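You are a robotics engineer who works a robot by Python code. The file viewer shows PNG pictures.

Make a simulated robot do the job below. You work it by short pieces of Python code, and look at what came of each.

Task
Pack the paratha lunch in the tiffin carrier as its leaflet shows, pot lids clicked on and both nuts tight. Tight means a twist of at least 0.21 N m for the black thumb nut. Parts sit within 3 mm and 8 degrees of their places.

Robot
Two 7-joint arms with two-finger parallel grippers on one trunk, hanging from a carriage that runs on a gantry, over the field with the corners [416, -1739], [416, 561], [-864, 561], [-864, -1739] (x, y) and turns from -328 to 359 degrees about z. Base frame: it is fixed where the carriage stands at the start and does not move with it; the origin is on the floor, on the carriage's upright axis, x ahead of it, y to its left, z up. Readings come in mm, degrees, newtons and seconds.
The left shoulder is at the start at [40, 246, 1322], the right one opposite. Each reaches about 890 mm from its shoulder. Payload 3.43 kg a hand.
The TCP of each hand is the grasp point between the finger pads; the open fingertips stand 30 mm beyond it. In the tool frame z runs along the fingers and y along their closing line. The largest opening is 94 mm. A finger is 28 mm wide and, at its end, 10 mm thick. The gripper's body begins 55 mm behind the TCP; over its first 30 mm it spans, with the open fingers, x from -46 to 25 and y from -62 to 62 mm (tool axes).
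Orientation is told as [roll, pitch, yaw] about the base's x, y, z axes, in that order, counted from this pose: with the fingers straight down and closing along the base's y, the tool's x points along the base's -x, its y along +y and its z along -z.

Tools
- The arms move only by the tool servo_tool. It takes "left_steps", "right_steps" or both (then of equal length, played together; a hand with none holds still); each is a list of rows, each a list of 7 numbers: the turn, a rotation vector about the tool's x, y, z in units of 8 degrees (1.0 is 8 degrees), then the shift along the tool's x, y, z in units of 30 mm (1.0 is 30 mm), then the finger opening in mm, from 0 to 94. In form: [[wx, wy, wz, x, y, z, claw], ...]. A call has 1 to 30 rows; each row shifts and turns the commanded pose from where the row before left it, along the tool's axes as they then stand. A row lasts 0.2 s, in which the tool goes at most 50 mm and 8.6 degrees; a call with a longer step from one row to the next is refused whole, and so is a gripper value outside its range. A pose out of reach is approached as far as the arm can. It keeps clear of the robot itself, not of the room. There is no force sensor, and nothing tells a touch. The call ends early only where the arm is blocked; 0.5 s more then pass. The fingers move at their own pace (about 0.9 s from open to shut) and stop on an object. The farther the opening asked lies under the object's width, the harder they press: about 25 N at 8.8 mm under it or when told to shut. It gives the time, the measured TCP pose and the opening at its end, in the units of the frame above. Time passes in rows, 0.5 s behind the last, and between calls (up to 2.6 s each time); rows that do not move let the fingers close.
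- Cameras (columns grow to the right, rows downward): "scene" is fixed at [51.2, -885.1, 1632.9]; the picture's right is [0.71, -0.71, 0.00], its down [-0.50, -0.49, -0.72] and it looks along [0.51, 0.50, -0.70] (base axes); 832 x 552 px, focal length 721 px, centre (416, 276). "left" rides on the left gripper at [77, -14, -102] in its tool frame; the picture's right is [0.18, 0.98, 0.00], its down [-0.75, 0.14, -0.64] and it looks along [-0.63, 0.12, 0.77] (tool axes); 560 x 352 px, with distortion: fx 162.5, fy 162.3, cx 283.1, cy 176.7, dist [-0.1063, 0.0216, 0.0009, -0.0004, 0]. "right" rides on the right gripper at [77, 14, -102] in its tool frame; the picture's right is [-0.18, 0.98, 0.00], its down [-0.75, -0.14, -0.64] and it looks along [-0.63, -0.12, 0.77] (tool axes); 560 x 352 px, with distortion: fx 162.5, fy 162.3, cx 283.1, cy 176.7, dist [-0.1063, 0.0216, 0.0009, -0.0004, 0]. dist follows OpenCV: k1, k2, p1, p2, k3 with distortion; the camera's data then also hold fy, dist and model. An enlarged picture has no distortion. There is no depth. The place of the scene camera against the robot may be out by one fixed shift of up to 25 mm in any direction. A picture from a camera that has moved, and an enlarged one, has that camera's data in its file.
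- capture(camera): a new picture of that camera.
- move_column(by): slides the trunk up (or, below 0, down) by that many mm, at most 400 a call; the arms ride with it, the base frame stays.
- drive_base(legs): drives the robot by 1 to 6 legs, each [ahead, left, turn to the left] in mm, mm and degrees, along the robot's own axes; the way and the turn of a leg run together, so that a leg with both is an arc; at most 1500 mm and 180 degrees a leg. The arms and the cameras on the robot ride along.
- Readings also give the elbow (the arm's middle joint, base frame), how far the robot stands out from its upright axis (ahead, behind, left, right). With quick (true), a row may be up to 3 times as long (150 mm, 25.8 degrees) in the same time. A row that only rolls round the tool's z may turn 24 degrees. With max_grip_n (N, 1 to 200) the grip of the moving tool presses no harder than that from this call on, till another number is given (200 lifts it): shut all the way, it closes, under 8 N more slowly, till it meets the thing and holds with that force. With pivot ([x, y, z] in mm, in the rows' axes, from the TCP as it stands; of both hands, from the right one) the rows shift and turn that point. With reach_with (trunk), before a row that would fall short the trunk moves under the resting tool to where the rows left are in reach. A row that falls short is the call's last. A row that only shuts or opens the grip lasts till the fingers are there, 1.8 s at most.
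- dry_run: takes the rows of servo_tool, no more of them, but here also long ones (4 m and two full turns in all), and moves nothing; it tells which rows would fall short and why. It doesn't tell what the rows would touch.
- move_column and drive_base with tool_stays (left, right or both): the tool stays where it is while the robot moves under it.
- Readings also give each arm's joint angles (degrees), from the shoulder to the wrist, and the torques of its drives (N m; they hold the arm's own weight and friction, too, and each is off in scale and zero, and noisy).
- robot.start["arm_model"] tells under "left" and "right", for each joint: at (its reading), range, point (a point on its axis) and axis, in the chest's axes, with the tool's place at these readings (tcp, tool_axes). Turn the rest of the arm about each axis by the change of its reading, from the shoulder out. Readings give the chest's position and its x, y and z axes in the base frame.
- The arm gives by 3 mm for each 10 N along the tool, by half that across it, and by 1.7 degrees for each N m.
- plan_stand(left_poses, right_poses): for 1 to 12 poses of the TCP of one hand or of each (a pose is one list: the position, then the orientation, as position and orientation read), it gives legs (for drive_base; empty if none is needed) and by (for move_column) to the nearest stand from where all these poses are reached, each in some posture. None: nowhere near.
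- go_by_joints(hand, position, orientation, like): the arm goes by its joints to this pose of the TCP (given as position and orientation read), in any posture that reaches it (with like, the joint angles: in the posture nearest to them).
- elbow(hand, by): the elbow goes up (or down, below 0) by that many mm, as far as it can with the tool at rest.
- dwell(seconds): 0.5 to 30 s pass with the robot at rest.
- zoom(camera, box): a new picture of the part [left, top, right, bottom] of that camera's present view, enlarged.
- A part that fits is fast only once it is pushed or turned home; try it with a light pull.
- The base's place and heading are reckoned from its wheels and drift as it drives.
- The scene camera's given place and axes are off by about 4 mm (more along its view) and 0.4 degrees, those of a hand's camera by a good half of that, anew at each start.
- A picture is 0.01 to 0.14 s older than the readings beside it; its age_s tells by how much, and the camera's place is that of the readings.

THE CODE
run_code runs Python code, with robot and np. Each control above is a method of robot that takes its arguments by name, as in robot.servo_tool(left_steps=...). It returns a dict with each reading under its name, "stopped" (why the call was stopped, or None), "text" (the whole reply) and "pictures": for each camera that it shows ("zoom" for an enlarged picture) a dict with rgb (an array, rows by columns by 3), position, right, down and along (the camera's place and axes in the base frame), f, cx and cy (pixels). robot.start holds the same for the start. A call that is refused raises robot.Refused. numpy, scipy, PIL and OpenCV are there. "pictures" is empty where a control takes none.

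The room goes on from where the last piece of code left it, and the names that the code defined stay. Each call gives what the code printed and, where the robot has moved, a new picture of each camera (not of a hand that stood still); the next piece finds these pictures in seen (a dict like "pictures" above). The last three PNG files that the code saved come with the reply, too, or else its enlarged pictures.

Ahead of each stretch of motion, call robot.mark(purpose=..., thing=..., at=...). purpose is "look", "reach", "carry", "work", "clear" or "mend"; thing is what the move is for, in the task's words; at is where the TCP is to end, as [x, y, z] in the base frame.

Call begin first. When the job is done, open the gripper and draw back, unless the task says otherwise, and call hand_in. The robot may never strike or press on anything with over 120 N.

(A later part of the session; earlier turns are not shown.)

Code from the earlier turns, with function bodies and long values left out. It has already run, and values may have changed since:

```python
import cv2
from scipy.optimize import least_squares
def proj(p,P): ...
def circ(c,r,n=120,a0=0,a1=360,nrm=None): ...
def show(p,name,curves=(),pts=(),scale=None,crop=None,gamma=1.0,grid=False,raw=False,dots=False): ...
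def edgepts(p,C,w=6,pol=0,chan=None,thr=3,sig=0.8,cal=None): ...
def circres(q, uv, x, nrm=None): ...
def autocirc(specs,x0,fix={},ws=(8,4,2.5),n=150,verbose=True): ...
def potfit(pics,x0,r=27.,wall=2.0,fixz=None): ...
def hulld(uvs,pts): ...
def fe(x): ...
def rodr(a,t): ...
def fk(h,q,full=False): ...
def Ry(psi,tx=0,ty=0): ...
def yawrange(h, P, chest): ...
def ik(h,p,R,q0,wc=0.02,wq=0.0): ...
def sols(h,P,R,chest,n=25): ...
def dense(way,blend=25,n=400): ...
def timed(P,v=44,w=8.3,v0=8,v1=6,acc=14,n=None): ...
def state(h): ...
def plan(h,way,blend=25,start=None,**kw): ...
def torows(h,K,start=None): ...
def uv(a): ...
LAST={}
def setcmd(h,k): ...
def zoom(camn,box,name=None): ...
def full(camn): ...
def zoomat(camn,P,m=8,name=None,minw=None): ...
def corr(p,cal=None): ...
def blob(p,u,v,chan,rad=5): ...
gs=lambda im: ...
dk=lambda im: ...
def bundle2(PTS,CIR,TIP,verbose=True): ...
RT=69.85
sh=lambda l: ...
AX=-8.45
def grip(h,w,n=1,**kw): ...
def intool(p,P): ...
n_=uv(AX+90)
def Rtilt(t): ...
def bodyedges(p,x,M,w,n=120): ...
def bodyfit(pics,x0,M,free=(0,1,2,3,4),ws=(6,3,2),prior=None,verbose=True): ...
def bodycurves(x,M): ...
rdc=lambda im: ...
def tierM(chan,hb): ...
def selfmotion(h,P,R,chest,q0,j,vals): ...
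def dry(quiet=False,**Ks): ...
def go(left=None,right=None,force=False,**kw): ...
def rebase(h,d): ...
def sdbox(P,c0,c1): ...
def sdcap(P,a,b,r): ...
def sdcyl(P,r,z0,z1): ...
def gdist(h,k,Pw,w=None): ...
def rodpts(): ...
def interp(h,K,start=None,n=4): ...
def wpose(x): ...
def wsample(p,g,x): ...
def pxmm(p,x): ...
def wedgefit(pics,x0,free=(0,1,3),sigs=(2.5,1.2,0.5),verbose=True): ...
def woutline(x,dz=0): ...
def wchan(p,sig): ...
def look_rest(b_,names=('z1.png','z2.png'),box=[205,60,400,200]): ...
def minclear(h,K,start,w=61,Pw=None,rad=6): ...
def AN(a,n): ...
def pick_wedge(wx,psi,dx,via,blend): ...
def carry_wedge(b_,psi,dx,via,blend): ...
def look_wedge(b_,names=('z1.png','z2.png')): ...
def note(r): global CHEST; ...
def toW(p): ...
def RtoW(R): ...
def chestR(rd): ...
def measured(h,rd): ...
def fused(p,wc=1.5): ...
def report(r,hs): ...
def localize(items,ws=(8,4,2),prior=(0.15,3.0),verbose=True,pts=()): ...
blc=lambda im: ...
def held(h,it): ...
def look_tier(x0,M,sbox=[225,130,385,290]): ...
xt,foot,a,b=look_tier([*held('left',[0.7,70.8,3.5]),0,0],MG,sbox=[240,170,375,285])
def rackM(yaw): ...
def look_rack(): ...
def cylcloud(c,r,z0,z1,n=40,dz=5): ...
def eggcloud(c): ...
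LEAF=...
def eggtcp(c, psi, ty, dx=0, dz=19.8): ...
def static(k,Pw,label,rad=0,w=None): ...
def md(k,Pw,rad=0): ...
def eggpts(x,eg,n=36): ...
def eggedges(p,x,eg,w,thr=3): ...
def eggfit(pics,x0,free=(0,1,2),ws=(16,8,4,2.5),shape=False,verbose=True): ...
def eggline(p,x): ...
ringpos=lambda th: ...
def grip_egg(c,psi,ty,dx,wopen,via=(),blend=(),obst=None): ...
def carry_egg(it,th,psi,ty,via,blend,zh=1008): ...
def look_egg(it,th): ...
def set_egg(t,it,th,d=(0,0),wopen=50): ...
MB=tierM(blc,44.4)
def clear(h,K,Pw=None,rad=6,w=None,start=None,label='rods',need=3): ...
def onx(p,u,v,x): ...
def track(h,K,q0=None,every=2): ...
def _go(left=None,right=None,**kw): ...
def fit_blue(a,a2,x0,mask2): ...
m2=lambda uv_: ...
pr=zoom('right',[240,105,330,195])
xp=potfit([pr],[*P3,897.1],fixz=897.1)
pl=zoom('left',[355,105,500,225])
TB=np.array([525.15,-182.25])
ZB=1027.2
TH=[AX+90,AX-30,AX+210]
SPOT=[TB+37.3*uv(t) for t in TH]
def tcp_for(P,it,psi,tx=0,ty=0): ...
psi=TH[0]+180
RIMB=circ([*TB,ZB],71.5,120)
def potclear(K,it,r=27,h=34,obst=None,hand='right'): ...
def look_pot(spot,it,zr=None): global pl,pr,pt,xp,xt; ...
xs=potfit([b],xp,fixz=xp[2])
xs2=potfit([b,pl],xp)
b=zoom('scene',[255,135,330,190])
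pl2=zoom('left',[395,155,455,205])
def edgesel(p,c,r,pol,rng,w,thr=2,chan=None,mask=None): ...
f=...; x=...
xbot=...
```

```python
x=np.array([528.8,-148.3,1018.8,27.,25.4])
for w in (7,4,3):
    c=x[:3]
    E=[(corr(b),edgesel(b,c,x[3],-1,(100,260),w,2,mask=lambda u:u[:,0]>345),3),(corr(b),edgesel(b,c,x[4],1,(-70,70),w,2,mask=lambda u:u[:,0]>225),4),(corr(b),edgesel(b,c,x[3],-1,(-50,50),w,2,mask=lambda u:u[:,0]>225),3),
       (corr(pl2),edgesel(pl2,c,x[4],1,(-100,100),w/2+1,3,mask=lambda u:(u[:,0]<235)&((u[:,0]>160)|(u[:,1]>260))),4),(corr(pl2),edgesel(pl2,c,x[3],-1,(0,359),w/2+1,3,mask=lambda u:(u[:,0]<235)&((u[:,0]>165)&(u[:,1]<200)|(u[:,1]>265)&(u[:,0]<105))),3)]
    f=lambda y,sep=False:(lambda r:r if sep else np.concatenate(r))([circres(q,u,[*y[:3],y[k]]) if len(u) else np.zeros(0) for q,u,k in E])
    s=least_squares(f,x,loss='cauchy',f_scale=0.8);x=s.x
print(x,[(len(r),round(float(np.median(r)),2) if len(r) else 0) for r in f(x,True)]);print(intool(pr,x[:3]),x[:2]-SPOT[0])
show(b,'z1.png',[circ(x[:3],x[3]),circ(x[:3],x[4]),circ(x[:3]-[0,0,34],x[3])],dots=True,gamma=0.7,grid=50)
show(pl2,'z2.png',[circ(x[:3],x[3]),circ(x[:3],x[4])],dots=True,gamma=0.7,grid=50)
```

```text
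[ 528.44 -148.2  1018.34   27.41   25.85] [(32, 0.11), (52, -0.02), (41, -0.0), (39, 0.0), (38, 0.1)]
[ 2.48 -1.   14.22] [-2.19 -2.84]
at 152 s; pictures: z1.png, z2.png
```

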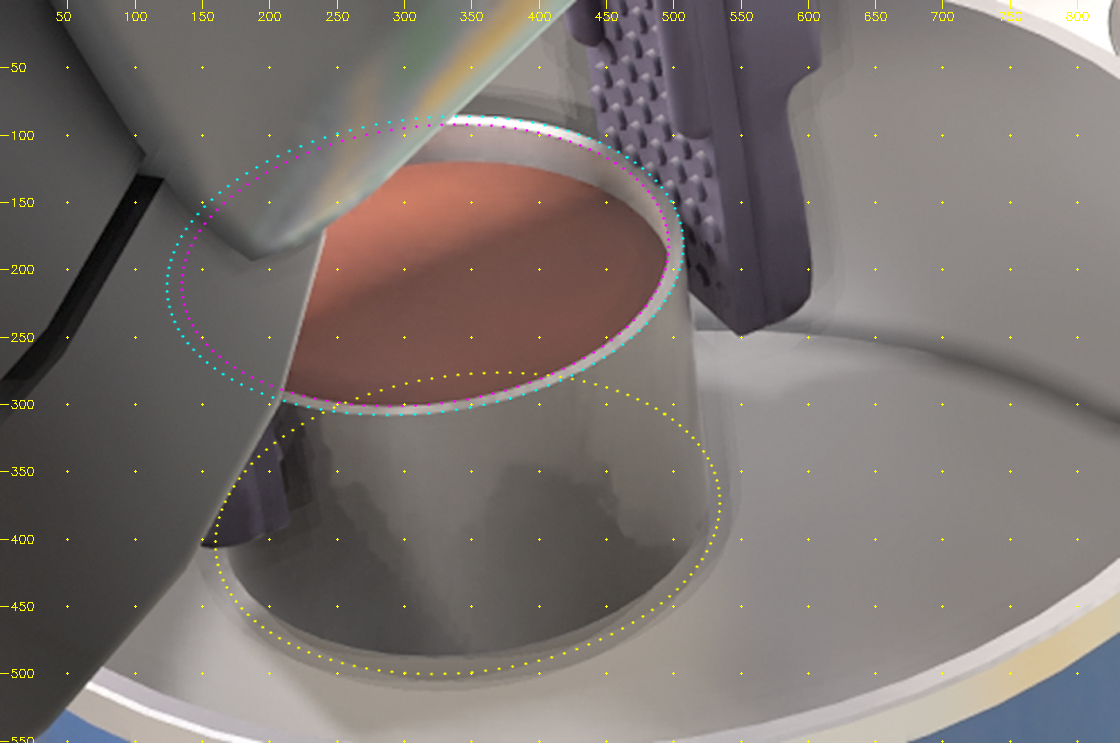

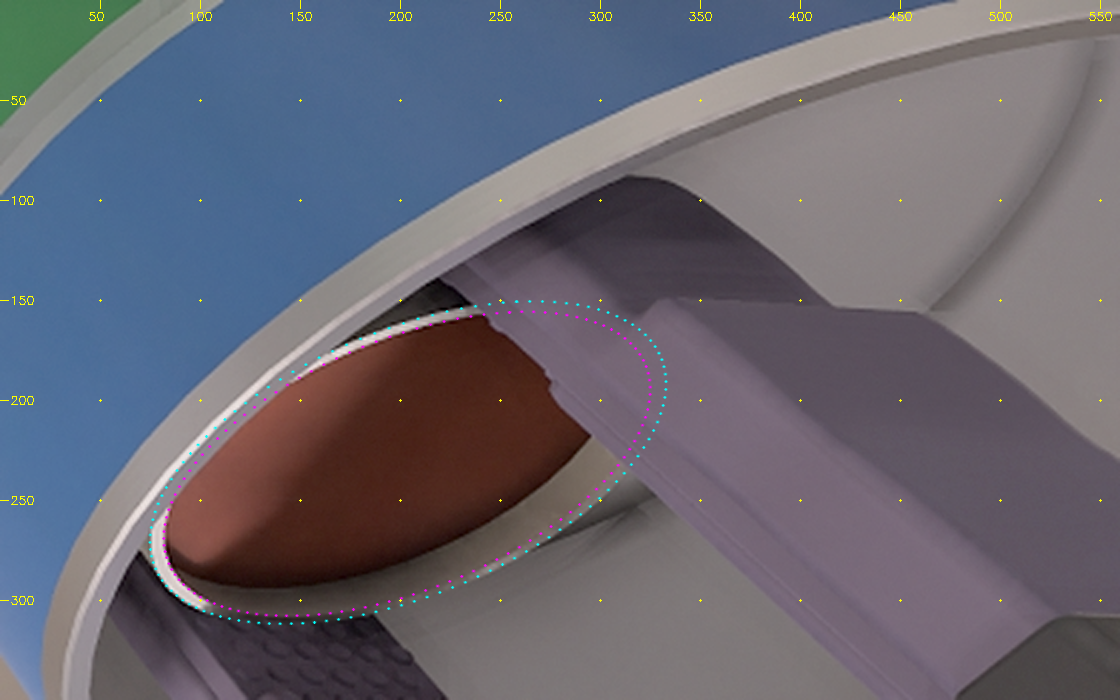

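```python
RP,RPI,HP=27.4,25.82,32.6
MPOT=[dict(z=0,r=RPI,side='near',pol=1,thr=2),dict(z=0,r=RP,side='far',pol=-1,thr=2)]
xb_=autocirc([(b,dict(pol=1,thr=1,rng=[(-124-75,-124+75)]))],[x[0],x[1],x[2]-32.6,26.2],fix={0:x[0],1:x[1]},ws=(8,4))
print('height',x[2]-xb_[2])
itp=np.array([3.3,0.3,15.2])
s=state('right')
K=plan('right',[(s[0]+2.0,s[1]+2.5,s[2]-3.5,psi,0),(s[0]+2.0,s[1]+2.5,s[2]-7.3,psi,0)],blend=2,v=4,acc=3,v0=3,v1=2);print(np.round(K,1))
r=go(right=K)
def potfit2(pics,x0,ws=(6,3,2),verbose=True,free=(0,1,2)):
    x=np.array(x0,float);free=list(free)
    for w in ws:
        E=[]
        for p in pics:
            m=p.get('mask');sc=1 if p['cam']=='scene' else 0.6
            E+=[(corr(p),edgesel(p,x,RPI,1,(-80,80),w*sc+0.5,2.5,mask=m),RPI),(corr(p),edgesel(p,x,RP,-1,(-50,50),w*sc+0.5,2.5,mask=m),RP)]
            if p['cam']=='scene': E+=[(corr(p),edgesel(p,x,RP,-1,(100,260),w*sc+0.5,2.5,mask=m),RP)]
            else: E+=[(corr(p),edgesel(p,x,RP,0,(120,240),w*sc+0.5,2.5,mask=m),RP)]
        def f(y,sep=False):
            z=x.copy();z[free]=y;r=[circres(q,u,[*z,rr]) if len(u) else np.zeros(0) for q,u,rr in E]
            return r if sep else np.concatenate(r)
        s=least_squares(f,x[free],loss='cauchy',f_scale=0.6);x[free]=s.x
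    if verbose: print(x,[(len(r),round(float(np.median(r)),2) if len(r) else 0) for r in f(s.x,True)])
    return x
b=zoom('scene',[255,135,330,190]);pl2=zoom('left',[395,155,455,205]);pr=zoom('right',[240,105,330,195])
b['mask']=lambda u:(u[:,0]>345)|((u[:,0]>235)&(u[:,1]>250))
x=potfit2([b],[*SPOT[0],1011.3],free=(0,1),ws=(10,6,3));print(x[:2]-SPOT[0])
xr=potfit2([pr],held('right',itp));print(intool(pr,xr))
show(b,'z1.png',[circ(x[:3],RP),circ(x[:3],RPI),circ(x[:3]-[0,0,HP],26.2)],dots=True,gamma=0.7,grid=50)
show(pl2,'z2.png',[circ(x[:3],RP),circ(x[:3],RPI)],dots=True,gamma=0.7,grid=50)
```

```text
[ 528.44 -148.2   985.94   26.37] [(60, 0.16)]
height 32.397189231707785
[[ 530.7 -148.7 1030.7  261.6    0.     0.     0. ]
 [ 531.5 -147.8 1027.9  261.6    0.     0.     0. ]
 [ 531.5 -147.7 1025.5  261.6    0.     0.     0. ]]
right cmd [ 531.5  -147.74 1025.5   261.55    0.      0.      0.  ] | read-cmd [-1.98 -1.26  1.4 ] [ 0.17 -0.23  0.02] w 53.6 
    fk-cmd [-0.19 -1.16  1.55] q [106.7, -3.0, -110.1, 113.2, -64.3, 7.2, -56.9] tq [13.53, 3.24, 6.3, -1.89, 0.1, -0.05, 0.0] chest [220.6, -204.3, 1326.1]
[ 531.93 -144.14 1011.3 ] [(57, 0.08), (41, 0.03), (31, 0.36)]
[1.3  1.22]
[ 531.07 -146.13 1007.89] [(66, -0.04), (22, 0.32), (42, -0.17)]
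[ 1.94  0.11 18.65]
at 153 s; pictures: scene, right, z1.png, z2.png
```

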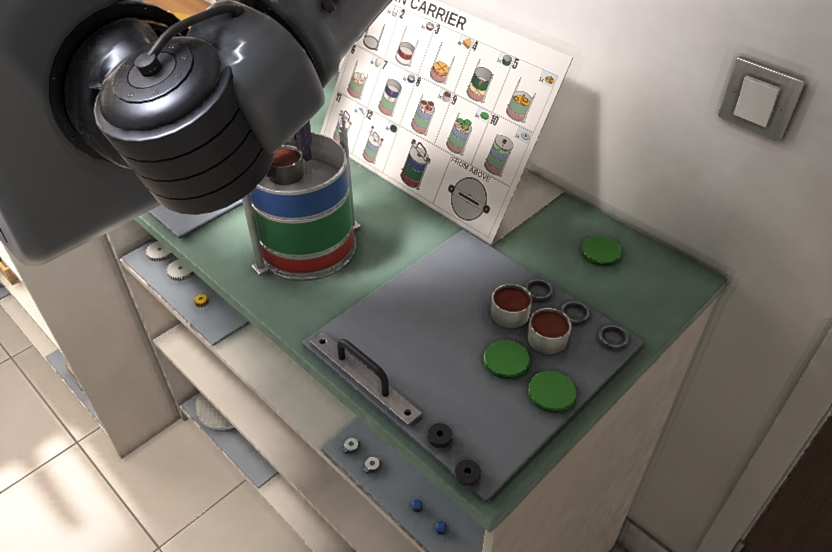

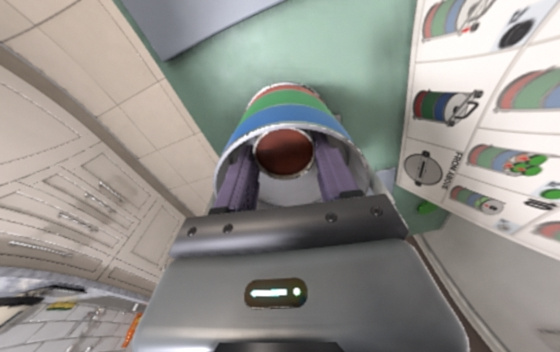

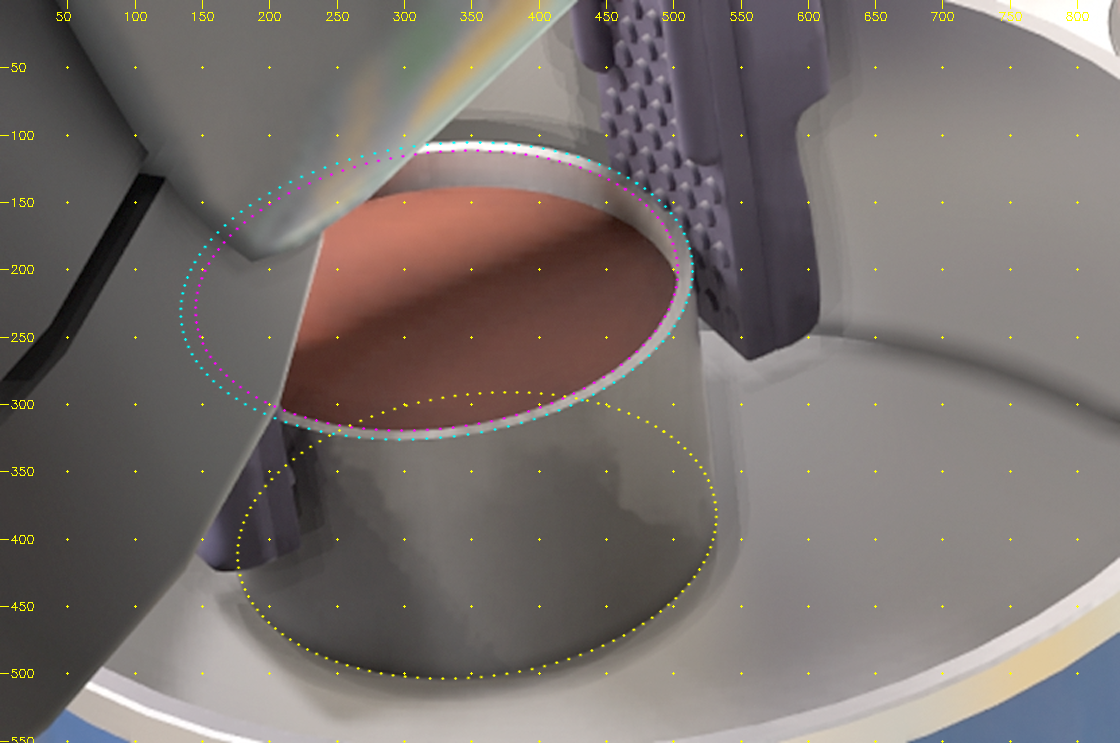

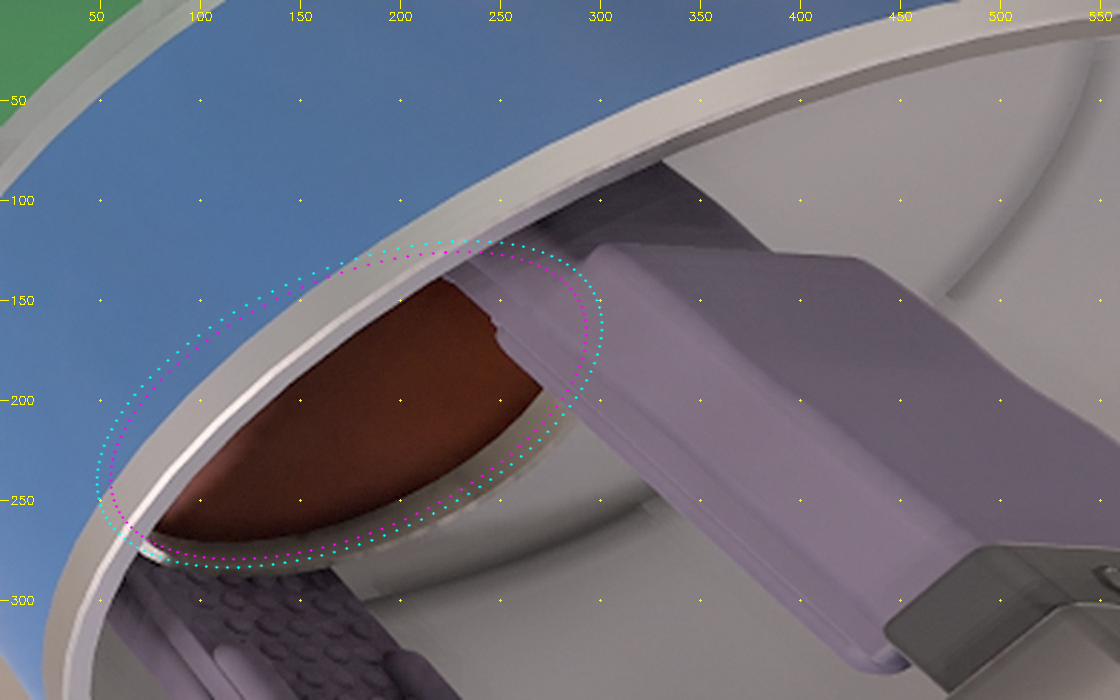

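```python
s=state('right');k1=s.copy();k1[2]-=1.2;k2=k1.copy();k2[6]=61
P1=np.array([628.7,-505.7]);P2=np.array([628.5,-571.4])
ps1=zoomat('scene',np.vstack([circ([*P1,890],40),circ([*P2,890],40)]),m=5)
x1_=potfit2([ps1],[*P1,903.6],free=(0,1),ws=(10,6,3));x2_=potfit2([ps1],[*P2,903.6],free=(0,1),ws=(10,6,3))
show(ps1,'z1.png',[circ(x1_,RP),circ(x1_-[0,0,32.4],26.4),circ(x2_,RP),circ(x2_-[0,0,32.4],26.4)],dots=True)
g=x1_[:2]+4.5*uv(125)
K=plan('right',[(k2[0],k2[1],1080,psi,61),(*(TB-90*n_),1085,235,64),(*(g+[-10,30]),1010,135,68),(*g,985,125,68),(*g,958,125,68)],blend=[22,50,30,15],v=44,acc=12,v1=4,start=k2)
print(np.round(K).astype(int))
clear('right',K,start=k2);clear('right',K,RIMB,1.7,label='rim',start=k2,need=1);clear('right',K,LEAF,0,label='leaflet',start=k2)
print(dry(right=np.vstack([k1,k2,K])));track('right',K,every=3)
```

```text
[ 629.26 -505.19  903.6 ] [(80, 0.15), (50, 0.08), (80, 0.23)]
[ 629.19 -571.14  903.6 ] [(79, 0.16), (50, 0.07), (81, 0.25)]
[[ 532 -148 1038  262    0    0   61]
 [ 531 -148 1064  261    0    0   61]
 [ 527 -174 1081  256    0    0   62]
 [ 521 -212 1083  248    0    0   63]
 [ 516 -249 1084  240    0    0   63]
 [ 517 -277 1081  231    0    0   64]
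 [ 524 -295 1076  223    0    0   64]
 [ 533 -312 1070  215    0    0   65]
 [ 542 -328 1064  207    0    0   65]
 [ 550 -344 1058  198    0    0   65]
 [ 559 -361 1051  190    0    0   66]
 [ 567 -377 1045  182    0    0   66]
 [ 576 -394 1039  174    0    0   66]
 [ 585 -410 1033  166    0    0   67]
 [ 593 -427 1027  157    0    0   67]
 [ 602 -443 1021  149    0    0   67]
 [ 610 -460 1014  141    0    0   68]
 [ 619 -478 1004  133    0    0   68]
 [ 625 -497  988  127    0    0   68]
 [ 627 -501  968  125    0    0   68]
 [ 627 -501  958  125    0    0   68]]
clearance to rods [('finger', (27.5, 3)), ('body', (30.9, 0)), ('tip', (31.2, 3))]
clearance to rim [('finger', (1.6, 0)), ('tip', (5.3, 0)), ('slide', (53.8, 0))]
clearance to leaflet [('tip', (124.0, 20)), ('finger', (129.6, 20)), ('slide', (153.8, 20))]
every row is in reach
True
[532, -148, 1038, 262] [111, -4, -112, 114, -61, 10, -55] 0 19
[521, -212, 1083, 248] [119, 7, -111, 127, -60, 13, -40] 0 17
[524, -295, 1076, 223] [118, 22, -115, 136, -62, 9, -22] 0 8
[550, -344, 1058, 198] [116, 32, -119, 135, -65, 6, -9] 0 9
[576, -394, 1039, 174] [113, 41, -121, 131, -67, 3, 3] 0 13
[602, -443, 1021, 149] [110, 49, -122, 126, -69, 1, 15] 0 15
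[625, -497, 988, 127] [103, 55, -120, 118, -69, -3, 24] 0 15
[627, -501, 958, 125] [96, 56, -118, 115, -68, -6, 22] 0 16
at 153 s; pictures: scene, z1.png
```

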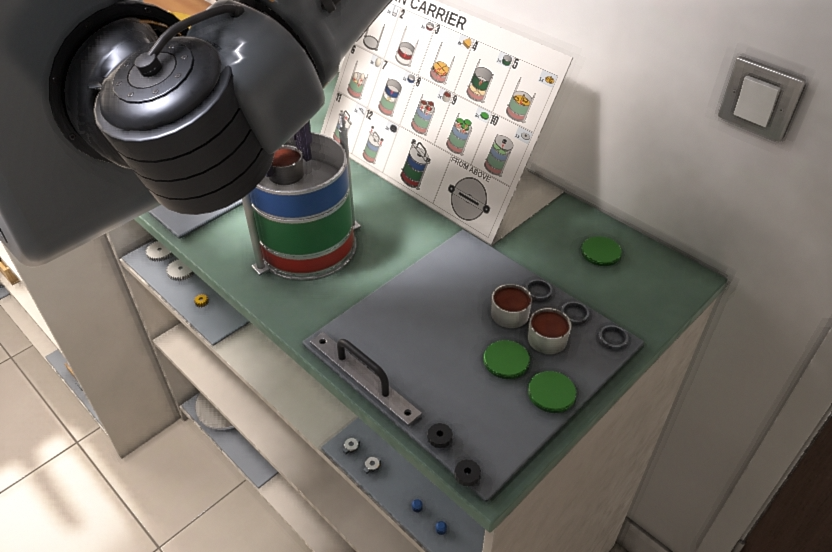

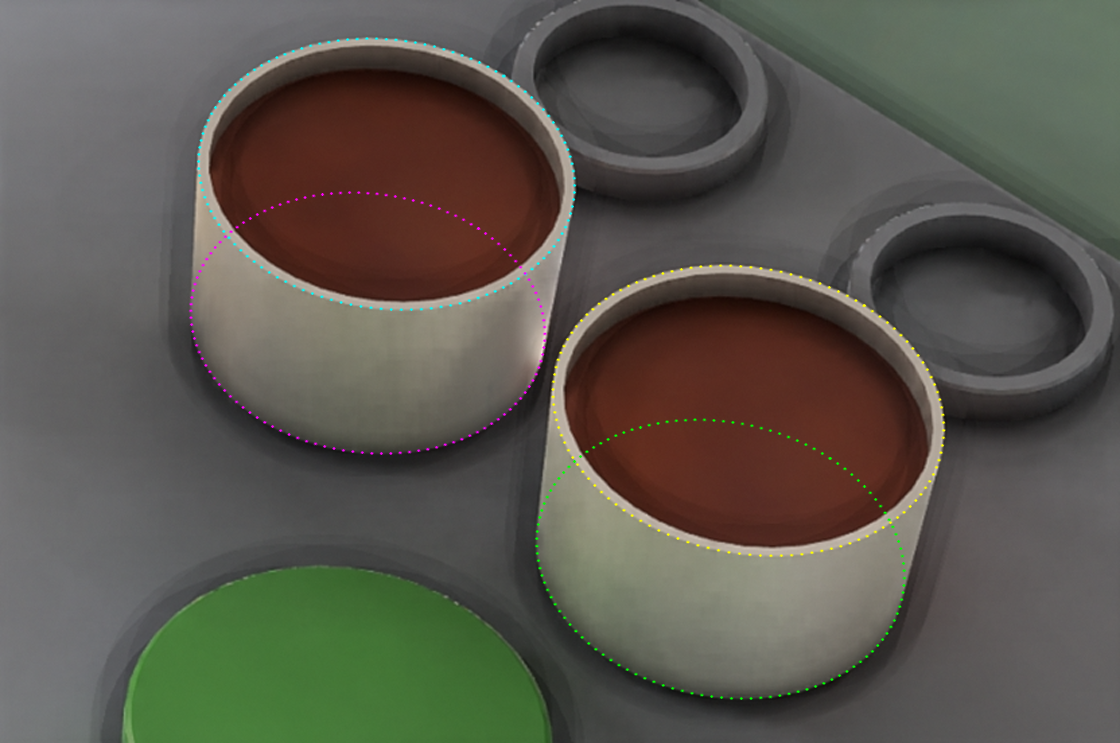

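```python
P1=x1_[:2].copy();P2=x2_[:2].copy();k2[6]=60
g=P1+5*uv(125)
K=plan('right',[(k2[0],k2[1],1078,psi,60),(*(TB-85*n_+22*uv(AX)),1082,230,64),(*(g+[-4,26]),1000,135,68),(*g,965,125,68),(*g,918.6,125,68)],blend=[22,50,30,15],v=44,acc=10,v1=3,start=k2)
clear('right',K,start=k2);clear('right',K,RIMB,1.7,label='rim',start=k2,need=1)
def potcloud(P,z): return np.vstack([circ([*P,z-dz],RP,60) for dz in (0,8,16)])
clear('right',K,potcloud(P2,903.6),0,label='pot2',start=k2);clear('right',K,potcloud(P1,903.6),0,label='pot1',start=k2)
track('right',K,every=3)
r=go(right=k1[None])
robot.mark(purpose='clear',thing='sauce pot',at=[float(k2[0]),float(k2[1]),1078.])
r=grip('right',60)
robot.mark(purpose='reach',thing='sauce pot',at=[float(g[0]),float(g[1]),918.6])
r=go(right=K)
pr=zoom('right',[240,105,330,195]);xr=potfit2([pr],[*P1,903.6],free=(0,1));print(intool(pr,xr))
show(pr,'z1.png',[circ(xr,RP),circ(xr,RPI)],dots=True)
pl2=zoom('left',[395,155,455,205]);show(pl2,'z2.png',[circ([*SPOT[0],1011.3],RP),circ([*SPOT[0],1011.3],RPI)],dots=True,gamma=0.7,grid=50)
b=zoom('scene',[245,120,365,215]);show(b,'z3.png',[circ([*SPOT[0],1011.3],RP)],dots=True,gamma=0.7)
```

```text
clearance to rods [('finger', (19.4, 3)), ('tip', (23.1, 3)), ('body', (30.8, 0))]
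clearance to rim [('finger', (2.1, 0)), ('tip', (5.5, 0)), ('slide', (53.6, 0))]
clearance to pot2 [('tip', (17.6, 20)), ('finger', (21.3, 21)), ('slide', (70.7, 21))]
clearance to pot1 [('tip', (6.6, 20)), ('finger', (13.2, 21)), ('slide', (70.0, 21))]
[532, -148, 1037, 262] [111, -4, -112, 114, -61, 10, -55] 0 19
[533, -196, 1080, 249] [118, 5, -111, 123, -59, 14, -43] 0 21
[540, -281, 1077, 224] [118, 20, -115, 132, -62, 10, -25] 0 12
[562, -335, 1056, 200] [115, 30, -119, 132, -64, 6, -12] 0 12
[585, -388, 1035, 175] [112, 39, -121, 129, -67, 3, 1] 0 15
[608, -442, 1013, 150] [108, 48, -122, 124, -68, 0, 13] 0 16
[626, -496, 971, 127] [99, 55, -119, 117, -69, -5, 22] 0 15
[626, -501, 919, 125] [87, 55, -114, 111, -66, -10, 19] 0 18
[626, -501, 919, 125] [87, 55, -114, 111, -66, -10, 19] 0 18
right cmd [ 531.5  -147.74 1024.3   261.55    0.      0.      0.  ] | read-cmd [-2.08 -1.26  2.5 ] [ 0.27 -0.24  0.02] w 53.6 
    fk-cmd [-0.26 -1.27  2.83] q [106.7, -3.0, -110.1, 113.3, -64.3, 7.1, -56.9] tq [13.35, 2.65, 5.32, -0.93, 0.0, -0.01, 0.06] chest [220.8, -204.3, 1326.2]
right cmd [ 531.5  -147.74 1024.3   261.55    0.      0.     60.  ] | read-cmd [0.12 0.24 0.2 ] [ 0.27 -0.24  0.02] w 59.7 
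    fk-cmd [ 0.46 -1.31  0.85] q [106.5, -3.0, -110.3, 113.1, -64.2, 6.9, -57.0] tq [14.91, 2.71, 6.8, -1.69, -0.06, -0.06, 0.07] chest [220.6, -204.3, 1326.0]
right cmd [ 626.4  -501.09  918.6   125.      0.      0.     68.  ] | read-cmd [-0.16 -0.56 -1.3 ] [ 0.16  0.11 -0.03] w 67.9 
    fk-cmd [-0.1  -1.39 -0.31] q [93.5, 53.3, -122.1, 111.3, -61.6, -8.1, 20.3] tq [15.18, -0.29, 6.33, 0.38, -0.05, -0.06, -0.03] chest [220.3, -204.1, 1326.5]
[ 628.98 -506.91  903.6 ] [(79, 0.01), (8, -0.04), (57, 0.04)]
[ 6.02  0.83 14.48]
at 159 s; pictures: scene, right, z1.png, z2.png, z3.png
```

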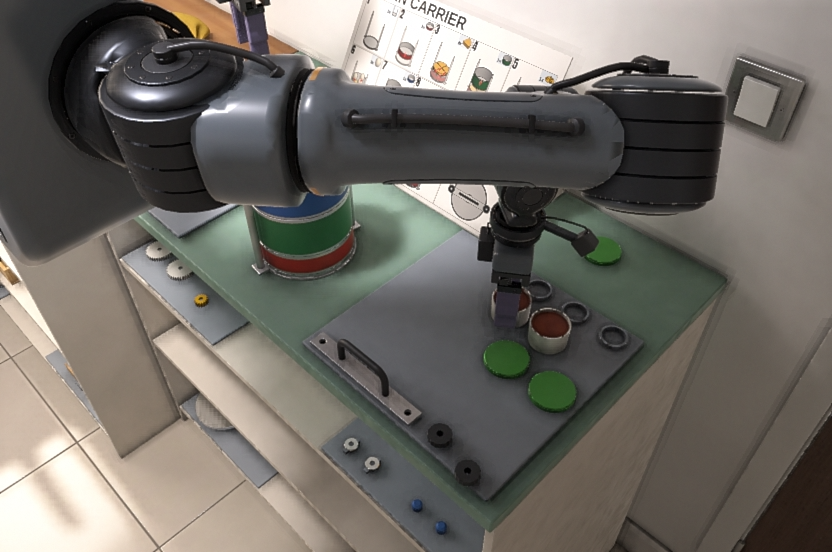

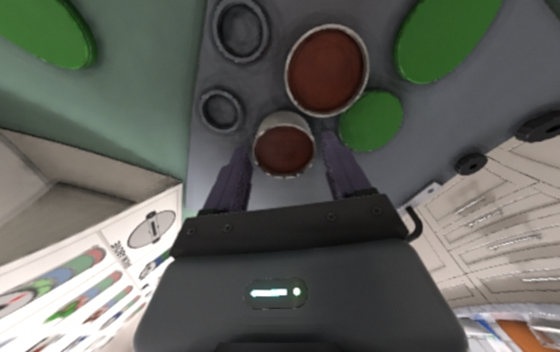

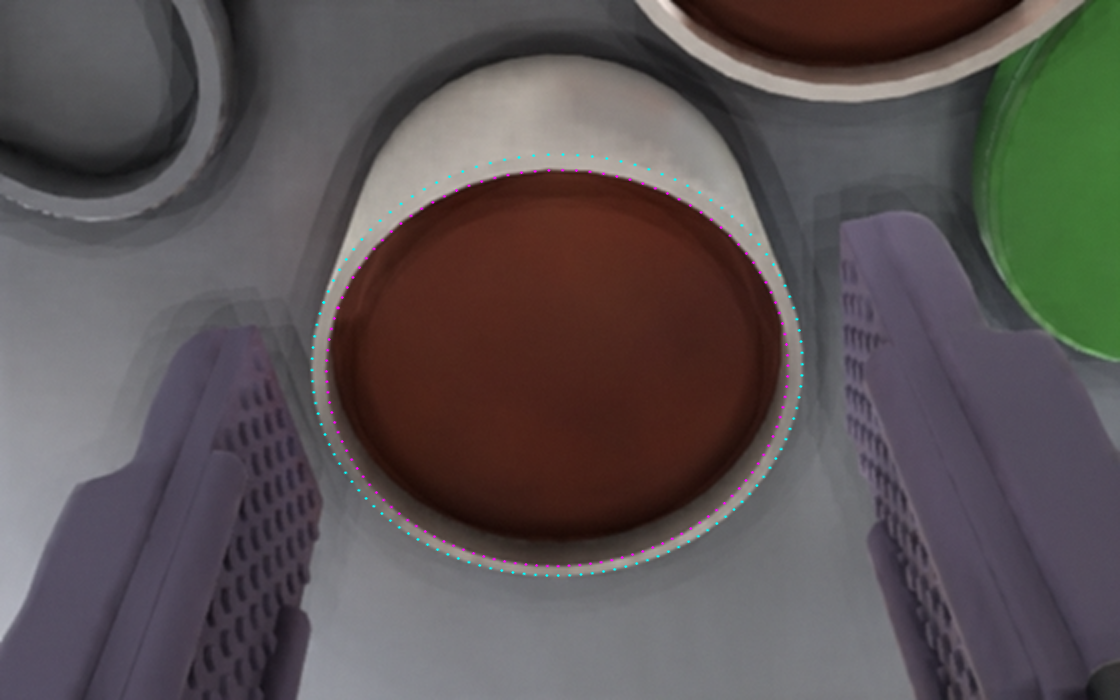

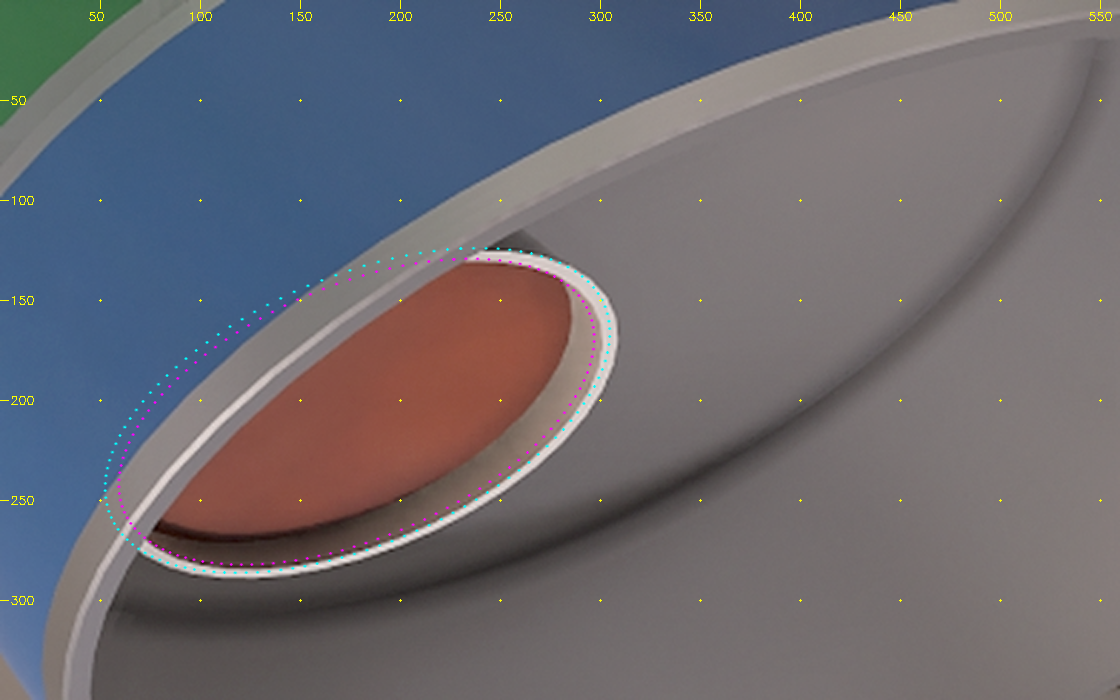

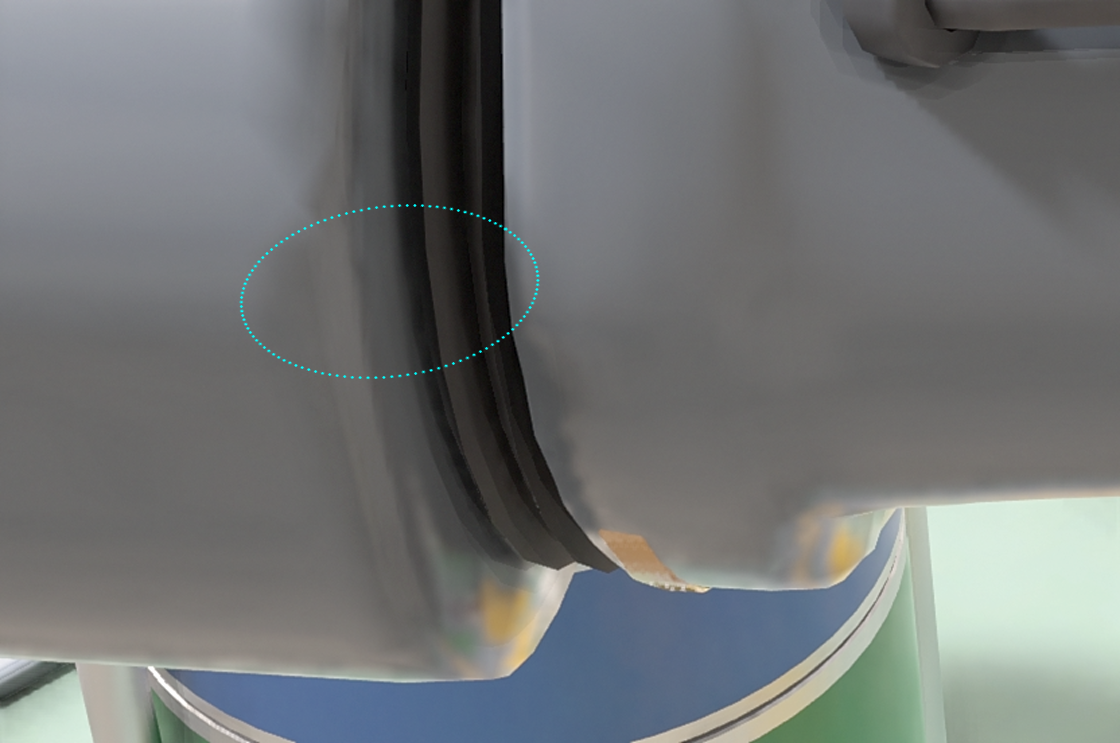

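```python
ZP=1012.6
r=grip('right',0,max_grip_n=14)
pr=zoom('right',[240,105,330,195]);xr=potfit2([pr],[*P1,903.6],free=(0,1));itp=intool(pr,xr);print(itp)
psi=TH[1]+180
t=tcp_for([*SPOT[1],ZP+6],itp,psi);print(t)
s=state('right')
K=plan('right',[(s[0]-2,s[1]+4,985,125,0),(570,-345,1096,psi,0),(*(t[:2]-55*n_-6*uv(AX)),1098,psi,0),(t[0],t[1],1098,psi,0),(*t,psi,0)],blend=[45,50,30,40],v=31,acc=5,v0=5,v1=3)
print(np.round(K).astype(int))
clear('right',K,w=55);clear('right',K,LEAF,0,w=55,label='leaflet');clear('right',K,RIMB,1.7,w=55,label='rim');clear('right',K,potcloud(SPOT[0],ZP),0,w=55,label='pot')
potclear(K,itp,27.4,32.5);potclear(K,itp,27.4,32.5,potcloud(P2,903.6));print(dry(right=K));track('right',K,every=3)
```

```text
right cmd [ 626.4  -501.09  918.6   125.      0.      0.      0.  ] | read-cmd [ 0.24 -0.26 -1.9 ] [ 0.16  0.11 -0.03] w 53.0 
    fk-cmd [ 1.32 -0.1   0.12] q [93.5, 53.1, -122.0, 111.2, -61.6, -8.1, 20.3] tq [14.99, 0.13, 6.86, 0.57, -0.07, 0.04, 0.0] chest [220.4, -204.0, 1326.5]
[ 629.93 -506.36  903.6 ] [(78, -0.04), (5, 0.07), (53, -0.02)]
[ 5.95  0.38 14.44]
[ 549.94 -201.44 1033.04]
[[ 626 -501  926  125    0    0    0]
 [ 626 -500  938  125    0    0    0]
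 [ 625 -498  954  125    0    0    0]
 [ 623 -492  975  126    0    0    0]
 [ 618 -478  996  127    0    0    0]
 [ 610 -456 1015  129    0    0    0]
 [ 601 -432 1032  132    0    0    0]
 [ 593 -409 1049  135    0    0    0]
 [ 585 -386 1066  137    0    0    0]
 [ 576 -361 1082  139    0    0    0]
 [ 566 -335 1092  141    0    0    0]
 [ 555 -307 1097  142    0    0    0]
 [ 545 -278 1097  142    0    0    0]
 [ 540 -249 1098  142    0    0    0]
 [ 545 -220 1097  142    0    0    0]
 [ 549 -203 1083  142    0    0    0]
 [ 550 -201 1063  142    0    0    0]
 [ 550 -201 1048  142    0    0    0]
 [ 550 -201 1038  142    0    0    0]
 [ 550 -201 1033  142    0    0    0]]
clearance to rods [('tip', (18.0, 15)), ('finger', (19.5, 16)), ('body', (20.0, 19))]
clearance to leaflet [('tip', (116.9, 0)), ('finger', (120.8, 0)), ('body', (139.7, 0))]
clearance to rim [('finger', (7.2, 19)), ('tip', (10.5, 19)), ('slide', (59.2, 19))]
clearance to pot [('tip', (8.6, 18)), ('finger', (19.5, 19)), ('slide', (75.4, 19))]
load clearance 6.4 [ 554. -206. 1058.]
load clearance 10.3 [ 629. -506.  906.]
every row is in reach
True
[626, -501, 926, 125] [89, 55, -114, 112, -67, -10, 20] 0 17
[623, -492, 975, 126] [100, 55, -119, 118, -69, -5, 25] 0 15
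[601, -432, 1032, 132] [112, 47, -122, 127, -68, 2, 34] 0 16
[576, -361, 1082, 139] [120, 35, -119, 132, -66, 10, 44] 0 12
[545, -278, 1097, 142] [121, 20, -114, 132, -62, 14, 57] 0 12
[549, -203, 1083, 142] [119, 7, -112, 122, -60, 15, 62] 0 22
[550, -201, 1038, 142] [112, 5, -114, 119, -60, 8, 60] 0 24
[550, -201, 1033, 142] [111, 5, -115, 119, -61, 8, 60] 0 23
at 160 s; pictures: scene, right, 416_zoom.png
```

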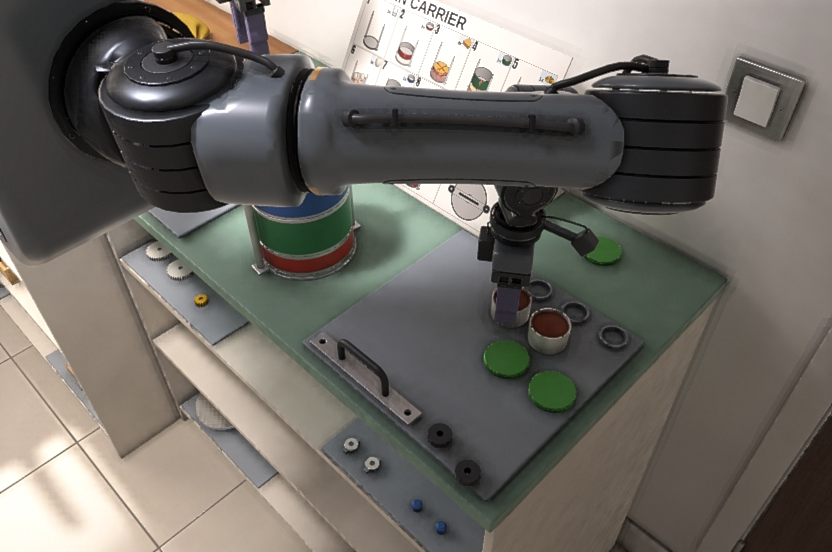

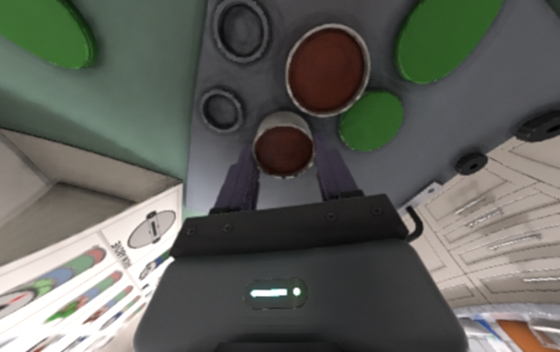

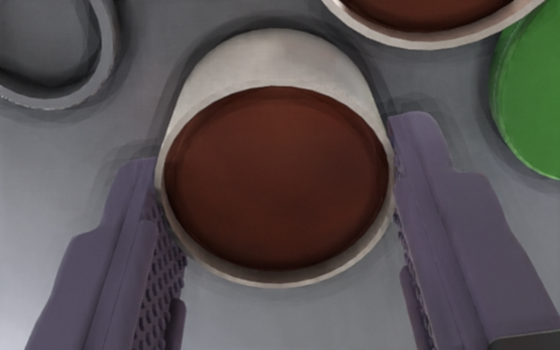

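```python
robot.mark(purpose='carry',thing='sauce pot',at=[float(t[0]),float(t[1]),1027.])
r=go(right=K)
def look_pot(i,it):
    global pr,pt,pl2,b,xp,xt
    c=held('right',it)
    pr=zoom('right',[240,105,330,195]);pt=zoomat('right',circ([*TB,ZB],76),m=4)
    pl2=zoomat('left',circ(c,36),m=3,minw=60);b=zoomat('scene',circ(c,40),m=3,minw=75)
    xp=potfit2([pr],c);print('in tool',intool(pr,xp))
    pos,R=corr(pr)['tool'];xp=pos+R@it
    xt=bodyfit([pt],[*TB,ZB,0,0],[dict(z=0,r=RT,side='all',pol=1,thr=2),dict(z=0,r=73.1,side='all',pol=0,thr=3)],free=(0,1,2),ws=(5,3,2))
    d=xp[:2]-xt[:2]-(SPOT[i]-TB);print('pot - place (right cam)',d,'over floor',xp[2]-xt[2]+ZB-ZP)
    xw=np.r_[SPOT[i]+d,xp[2]-xt[2]+ZB]
    show(pt,'z1.png',[circ(xp,RP),circ(xt[:3],RT),circ(xt[:3],73.1)],dots=True)
    show(pl2,'z2.png',[circ(xw,RP),circ(xw,RPI),circ([*TB,ZB],RT)],dots=True,gamma=0.7,grid=50)
    show(b,'z3.png',[circ(xw,RP),circ(xw,RPI),circ([*TB,ZB],RT)],dots=True,gamma=0.7,grid=50)
    return xw
xw=look_pot(1,itp)
```

```text
right cmd [ 549.94 -201.44 1033.04  141.55    0.      0.      0.  ] | read-cmd [-1.55  0.53 -1.24] [0.14 0.02 0.02] w 53.0 
    fk-cmd [-1.74  0.39 -1.8 ] q [107.2, 6.6, -111.2, 118.7, -65.1, 6.1, 58.5] tq [15.42, 2.89, 6.66, -1.81, -0.02, 0.05, -0.07] chest [219.8, -203.2, 1324.5]
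[ 553.12 -205.41 1017.25] [(78, 0.03), (45, -0.05), (60, 0.27)]
in tool [ 5.87  0.35 14.6 ]
[ 525.22 -181.95 1025.17    0.      0.  ] [(26, 1.59), (64, 0.28)]
pot - place (right cam) [-1.27 -0.34] over floor 6.84455479452447
at 165 s; pictures: scene, right, z1.png, z2.png, z3.png
```

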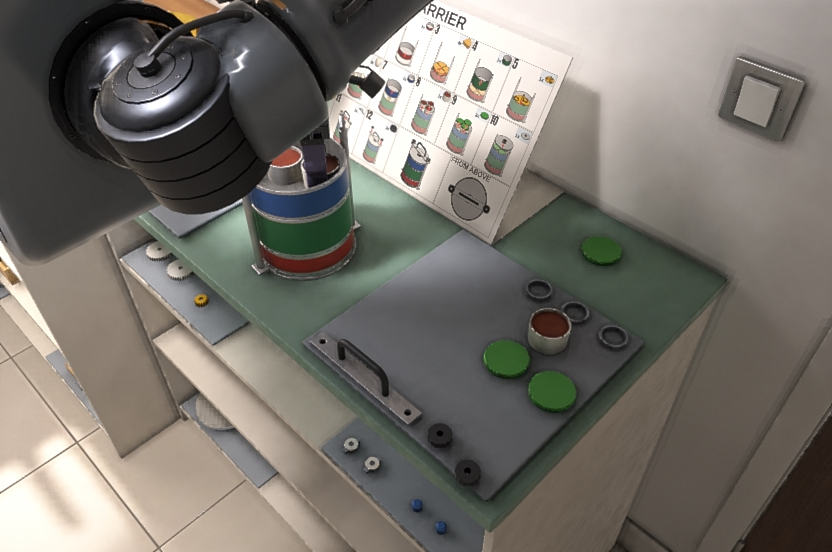

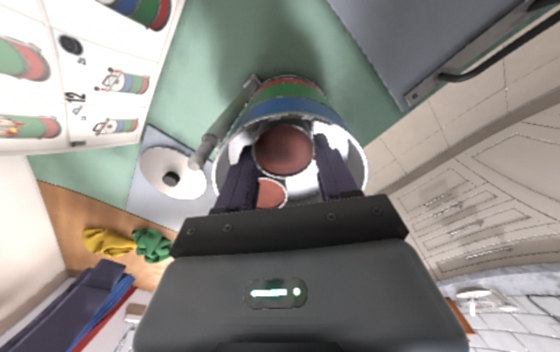

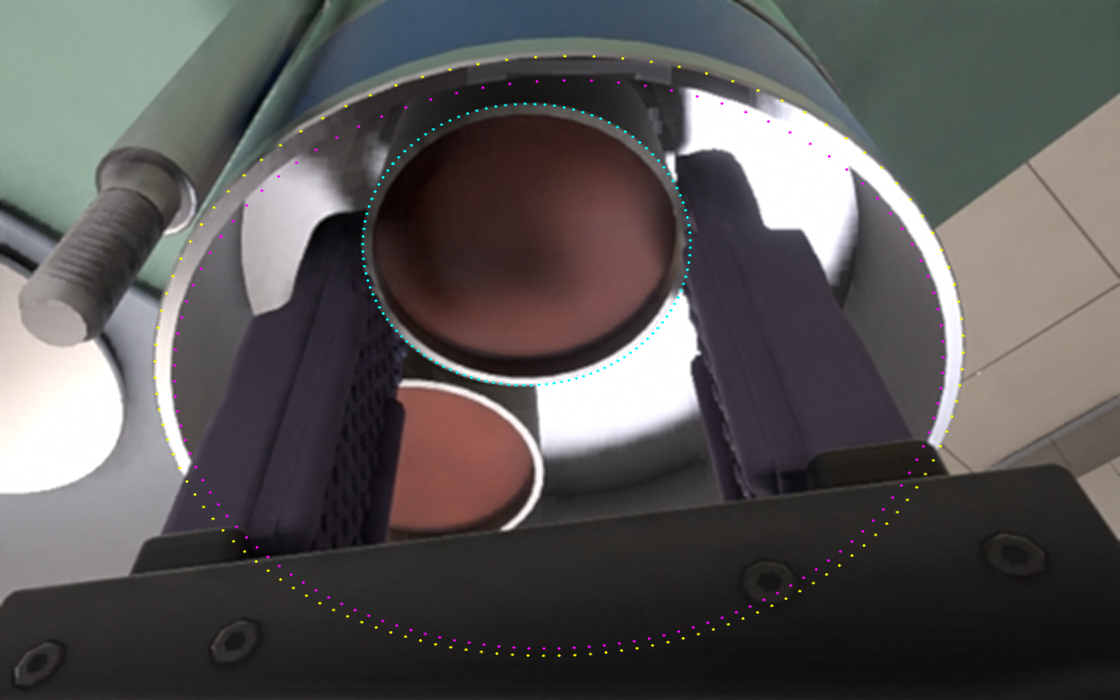

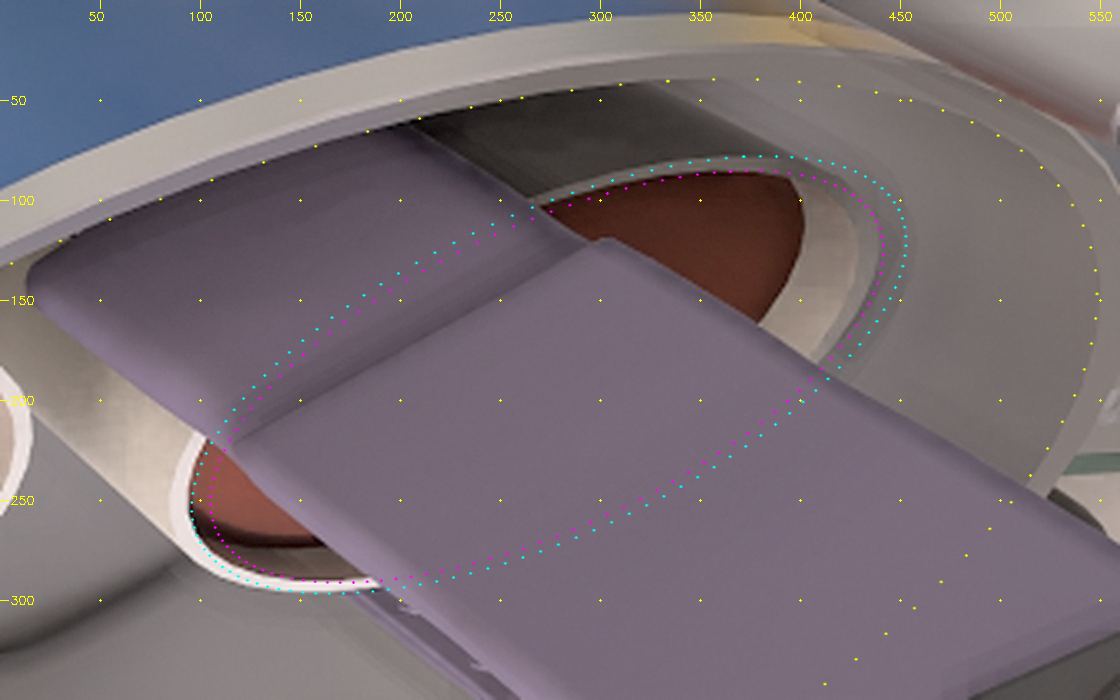

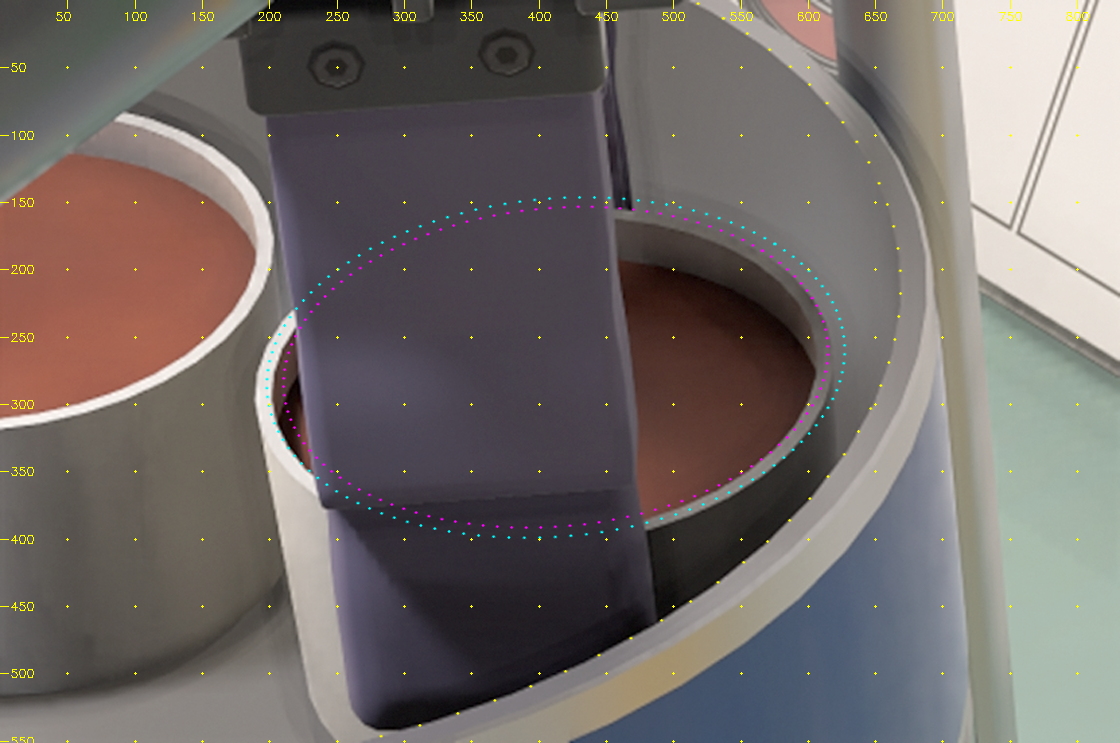

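```python
def fingermask(p,h='right',w=None,grow=2.0):
    """mask of image points not covered by the hand's fingers/body"""
    q=corr(p);s=state(h);R=Ry(*s[3:6]);w=(LAST[h+'_width'] if w is None else w)/2
    H,W=p['rgb'].shape[:2];m=np.zeros((H,W),np.uint8);g=grow
    boxes=[((-14-g,sg*(w-g),-60),(14+g,sg*(w+17+g),4)) for sg in (1,-1)]+[((-14-g,sg*(w-g),0),(14+g,sg*(w+11+g),28+g)) for sg in (1,-1)]
    o=(q['position']-s[:3])@R
    for lo,hi in boxes:
        C=np.array([[x,y,z] for x in (lo[0],hi[0]) for y in (lo[1],hi[1]) for z in (lo[2],hi[2])])
        if p['cam']!=h and np.sign(o[1])!=np.sign(lo[1]) and abs(o[1])>w+20: continue
        uv_=proj(q,s[:3]+C@R.T);cv2.fillConvexPoly(m,cv2.convexHull(np.round(uv_).astype(np.int32)),1)
    def f(u):
        if not len(u): return np.zeros(0,bool)
        i=np.clip(np.round(u).astype(int),0,[W-1,H-1]);return m[i[:,1],i[:,0]]==0
    return f
def rimmask(p,r=RT-0.8):
    uv_=proj(corr(p),circ([*TB,ZB],r,90)).astype(np.float32)
    return lambda u:np.array([cv2.pointPolygonTest(uv_,(float(a),float(b_)),False)>0 for a,b_ in u],bool)
def both(*fs): return lambda u:np.logical_and.reduce([f(u) for f in fs]) if len(u) else np.zeros(0,bool)
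def ringfit(pics,x0,ws=(8,5,3),free=(0,1,2),verbose=True):
    x=np.array(x0,float);free=list(free)
    for w in ws:
        E=[]
        for p in pics:
            m=p.get('mask');sc=np.linalg.norm(np.diff(proj(corr(p),[x,x+corr(p)['right']]),axis=0))/7.
            E+=[(corr(p),edgesel(p,x,RPI,1,(-110,110),w*sc+0.5,2.0,mask=m),RPI),(corr(p),edgesel(p,x,RP,-1,(0,359.9),w*sc+0.5,2.0,mask=m),RP)]
        def f(y,sep=False):
            z=x.copy();z[free]=y;r=[circres(q,u,[*z,rr]) if len(u) else np.zeros(0) for q,u,rr in E]
            return r if sep else np.concatenate(r)
        s=least_squares(f,x[free],loss='cauchy',f_scale=0.6);x[free]=s.x
    if verbose: print(x,[(len(r),round(float(np.median(np.abs(r))),2) if len(r) else 0) for r in f(s.x,True)])
    return x
for p in (b,pl2): p['mask']=both(fingermask(p),rimmask(p))
x=ringfit([b,pl2],xw+[-1.2,0.8,-0.8]);print(x[:2]-SPOT[1],x[2]-ZP)
show(pl2,'z2.png',[circ(x,RP),circ(x,RPI)],dots=True,gamma=0.7,grid=50);show(b,'z3.png',[circ(x,RP),circ(x,RPI)],dots=True,gamma=0.7,grid=50)
b0=zoom('scene',[255,135,330,190]);pl0=zoom('left',[395,155,455,205])
b0['mask']=both(fingermask(b0),lambda u:(u[:,0]>345)|((u[:,0]>235)&(u[:,1]>250)));pl0['mask']=both(fingermask(pl0),rimmask(pl0))
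x0_=ringfit([b0,pl0],[*SPOT[0],ZP]);print(x0_[:2]-SPOT[0])
```

```text
[ 552.26 -204.95 1018.29] [(66, 0.21), (59, 0.16), (50, 0.17), (74, 0.26)]
[-2.1  0.5] 5.692581670773166
[ 531.25 -145.16 1012.17] [(72, 0.12), (91, 0.17), (39, 0.25), (106, 0.31)]
[0.62 0.2 ]
at 165 s; pictures: z2.png, z3.png
```

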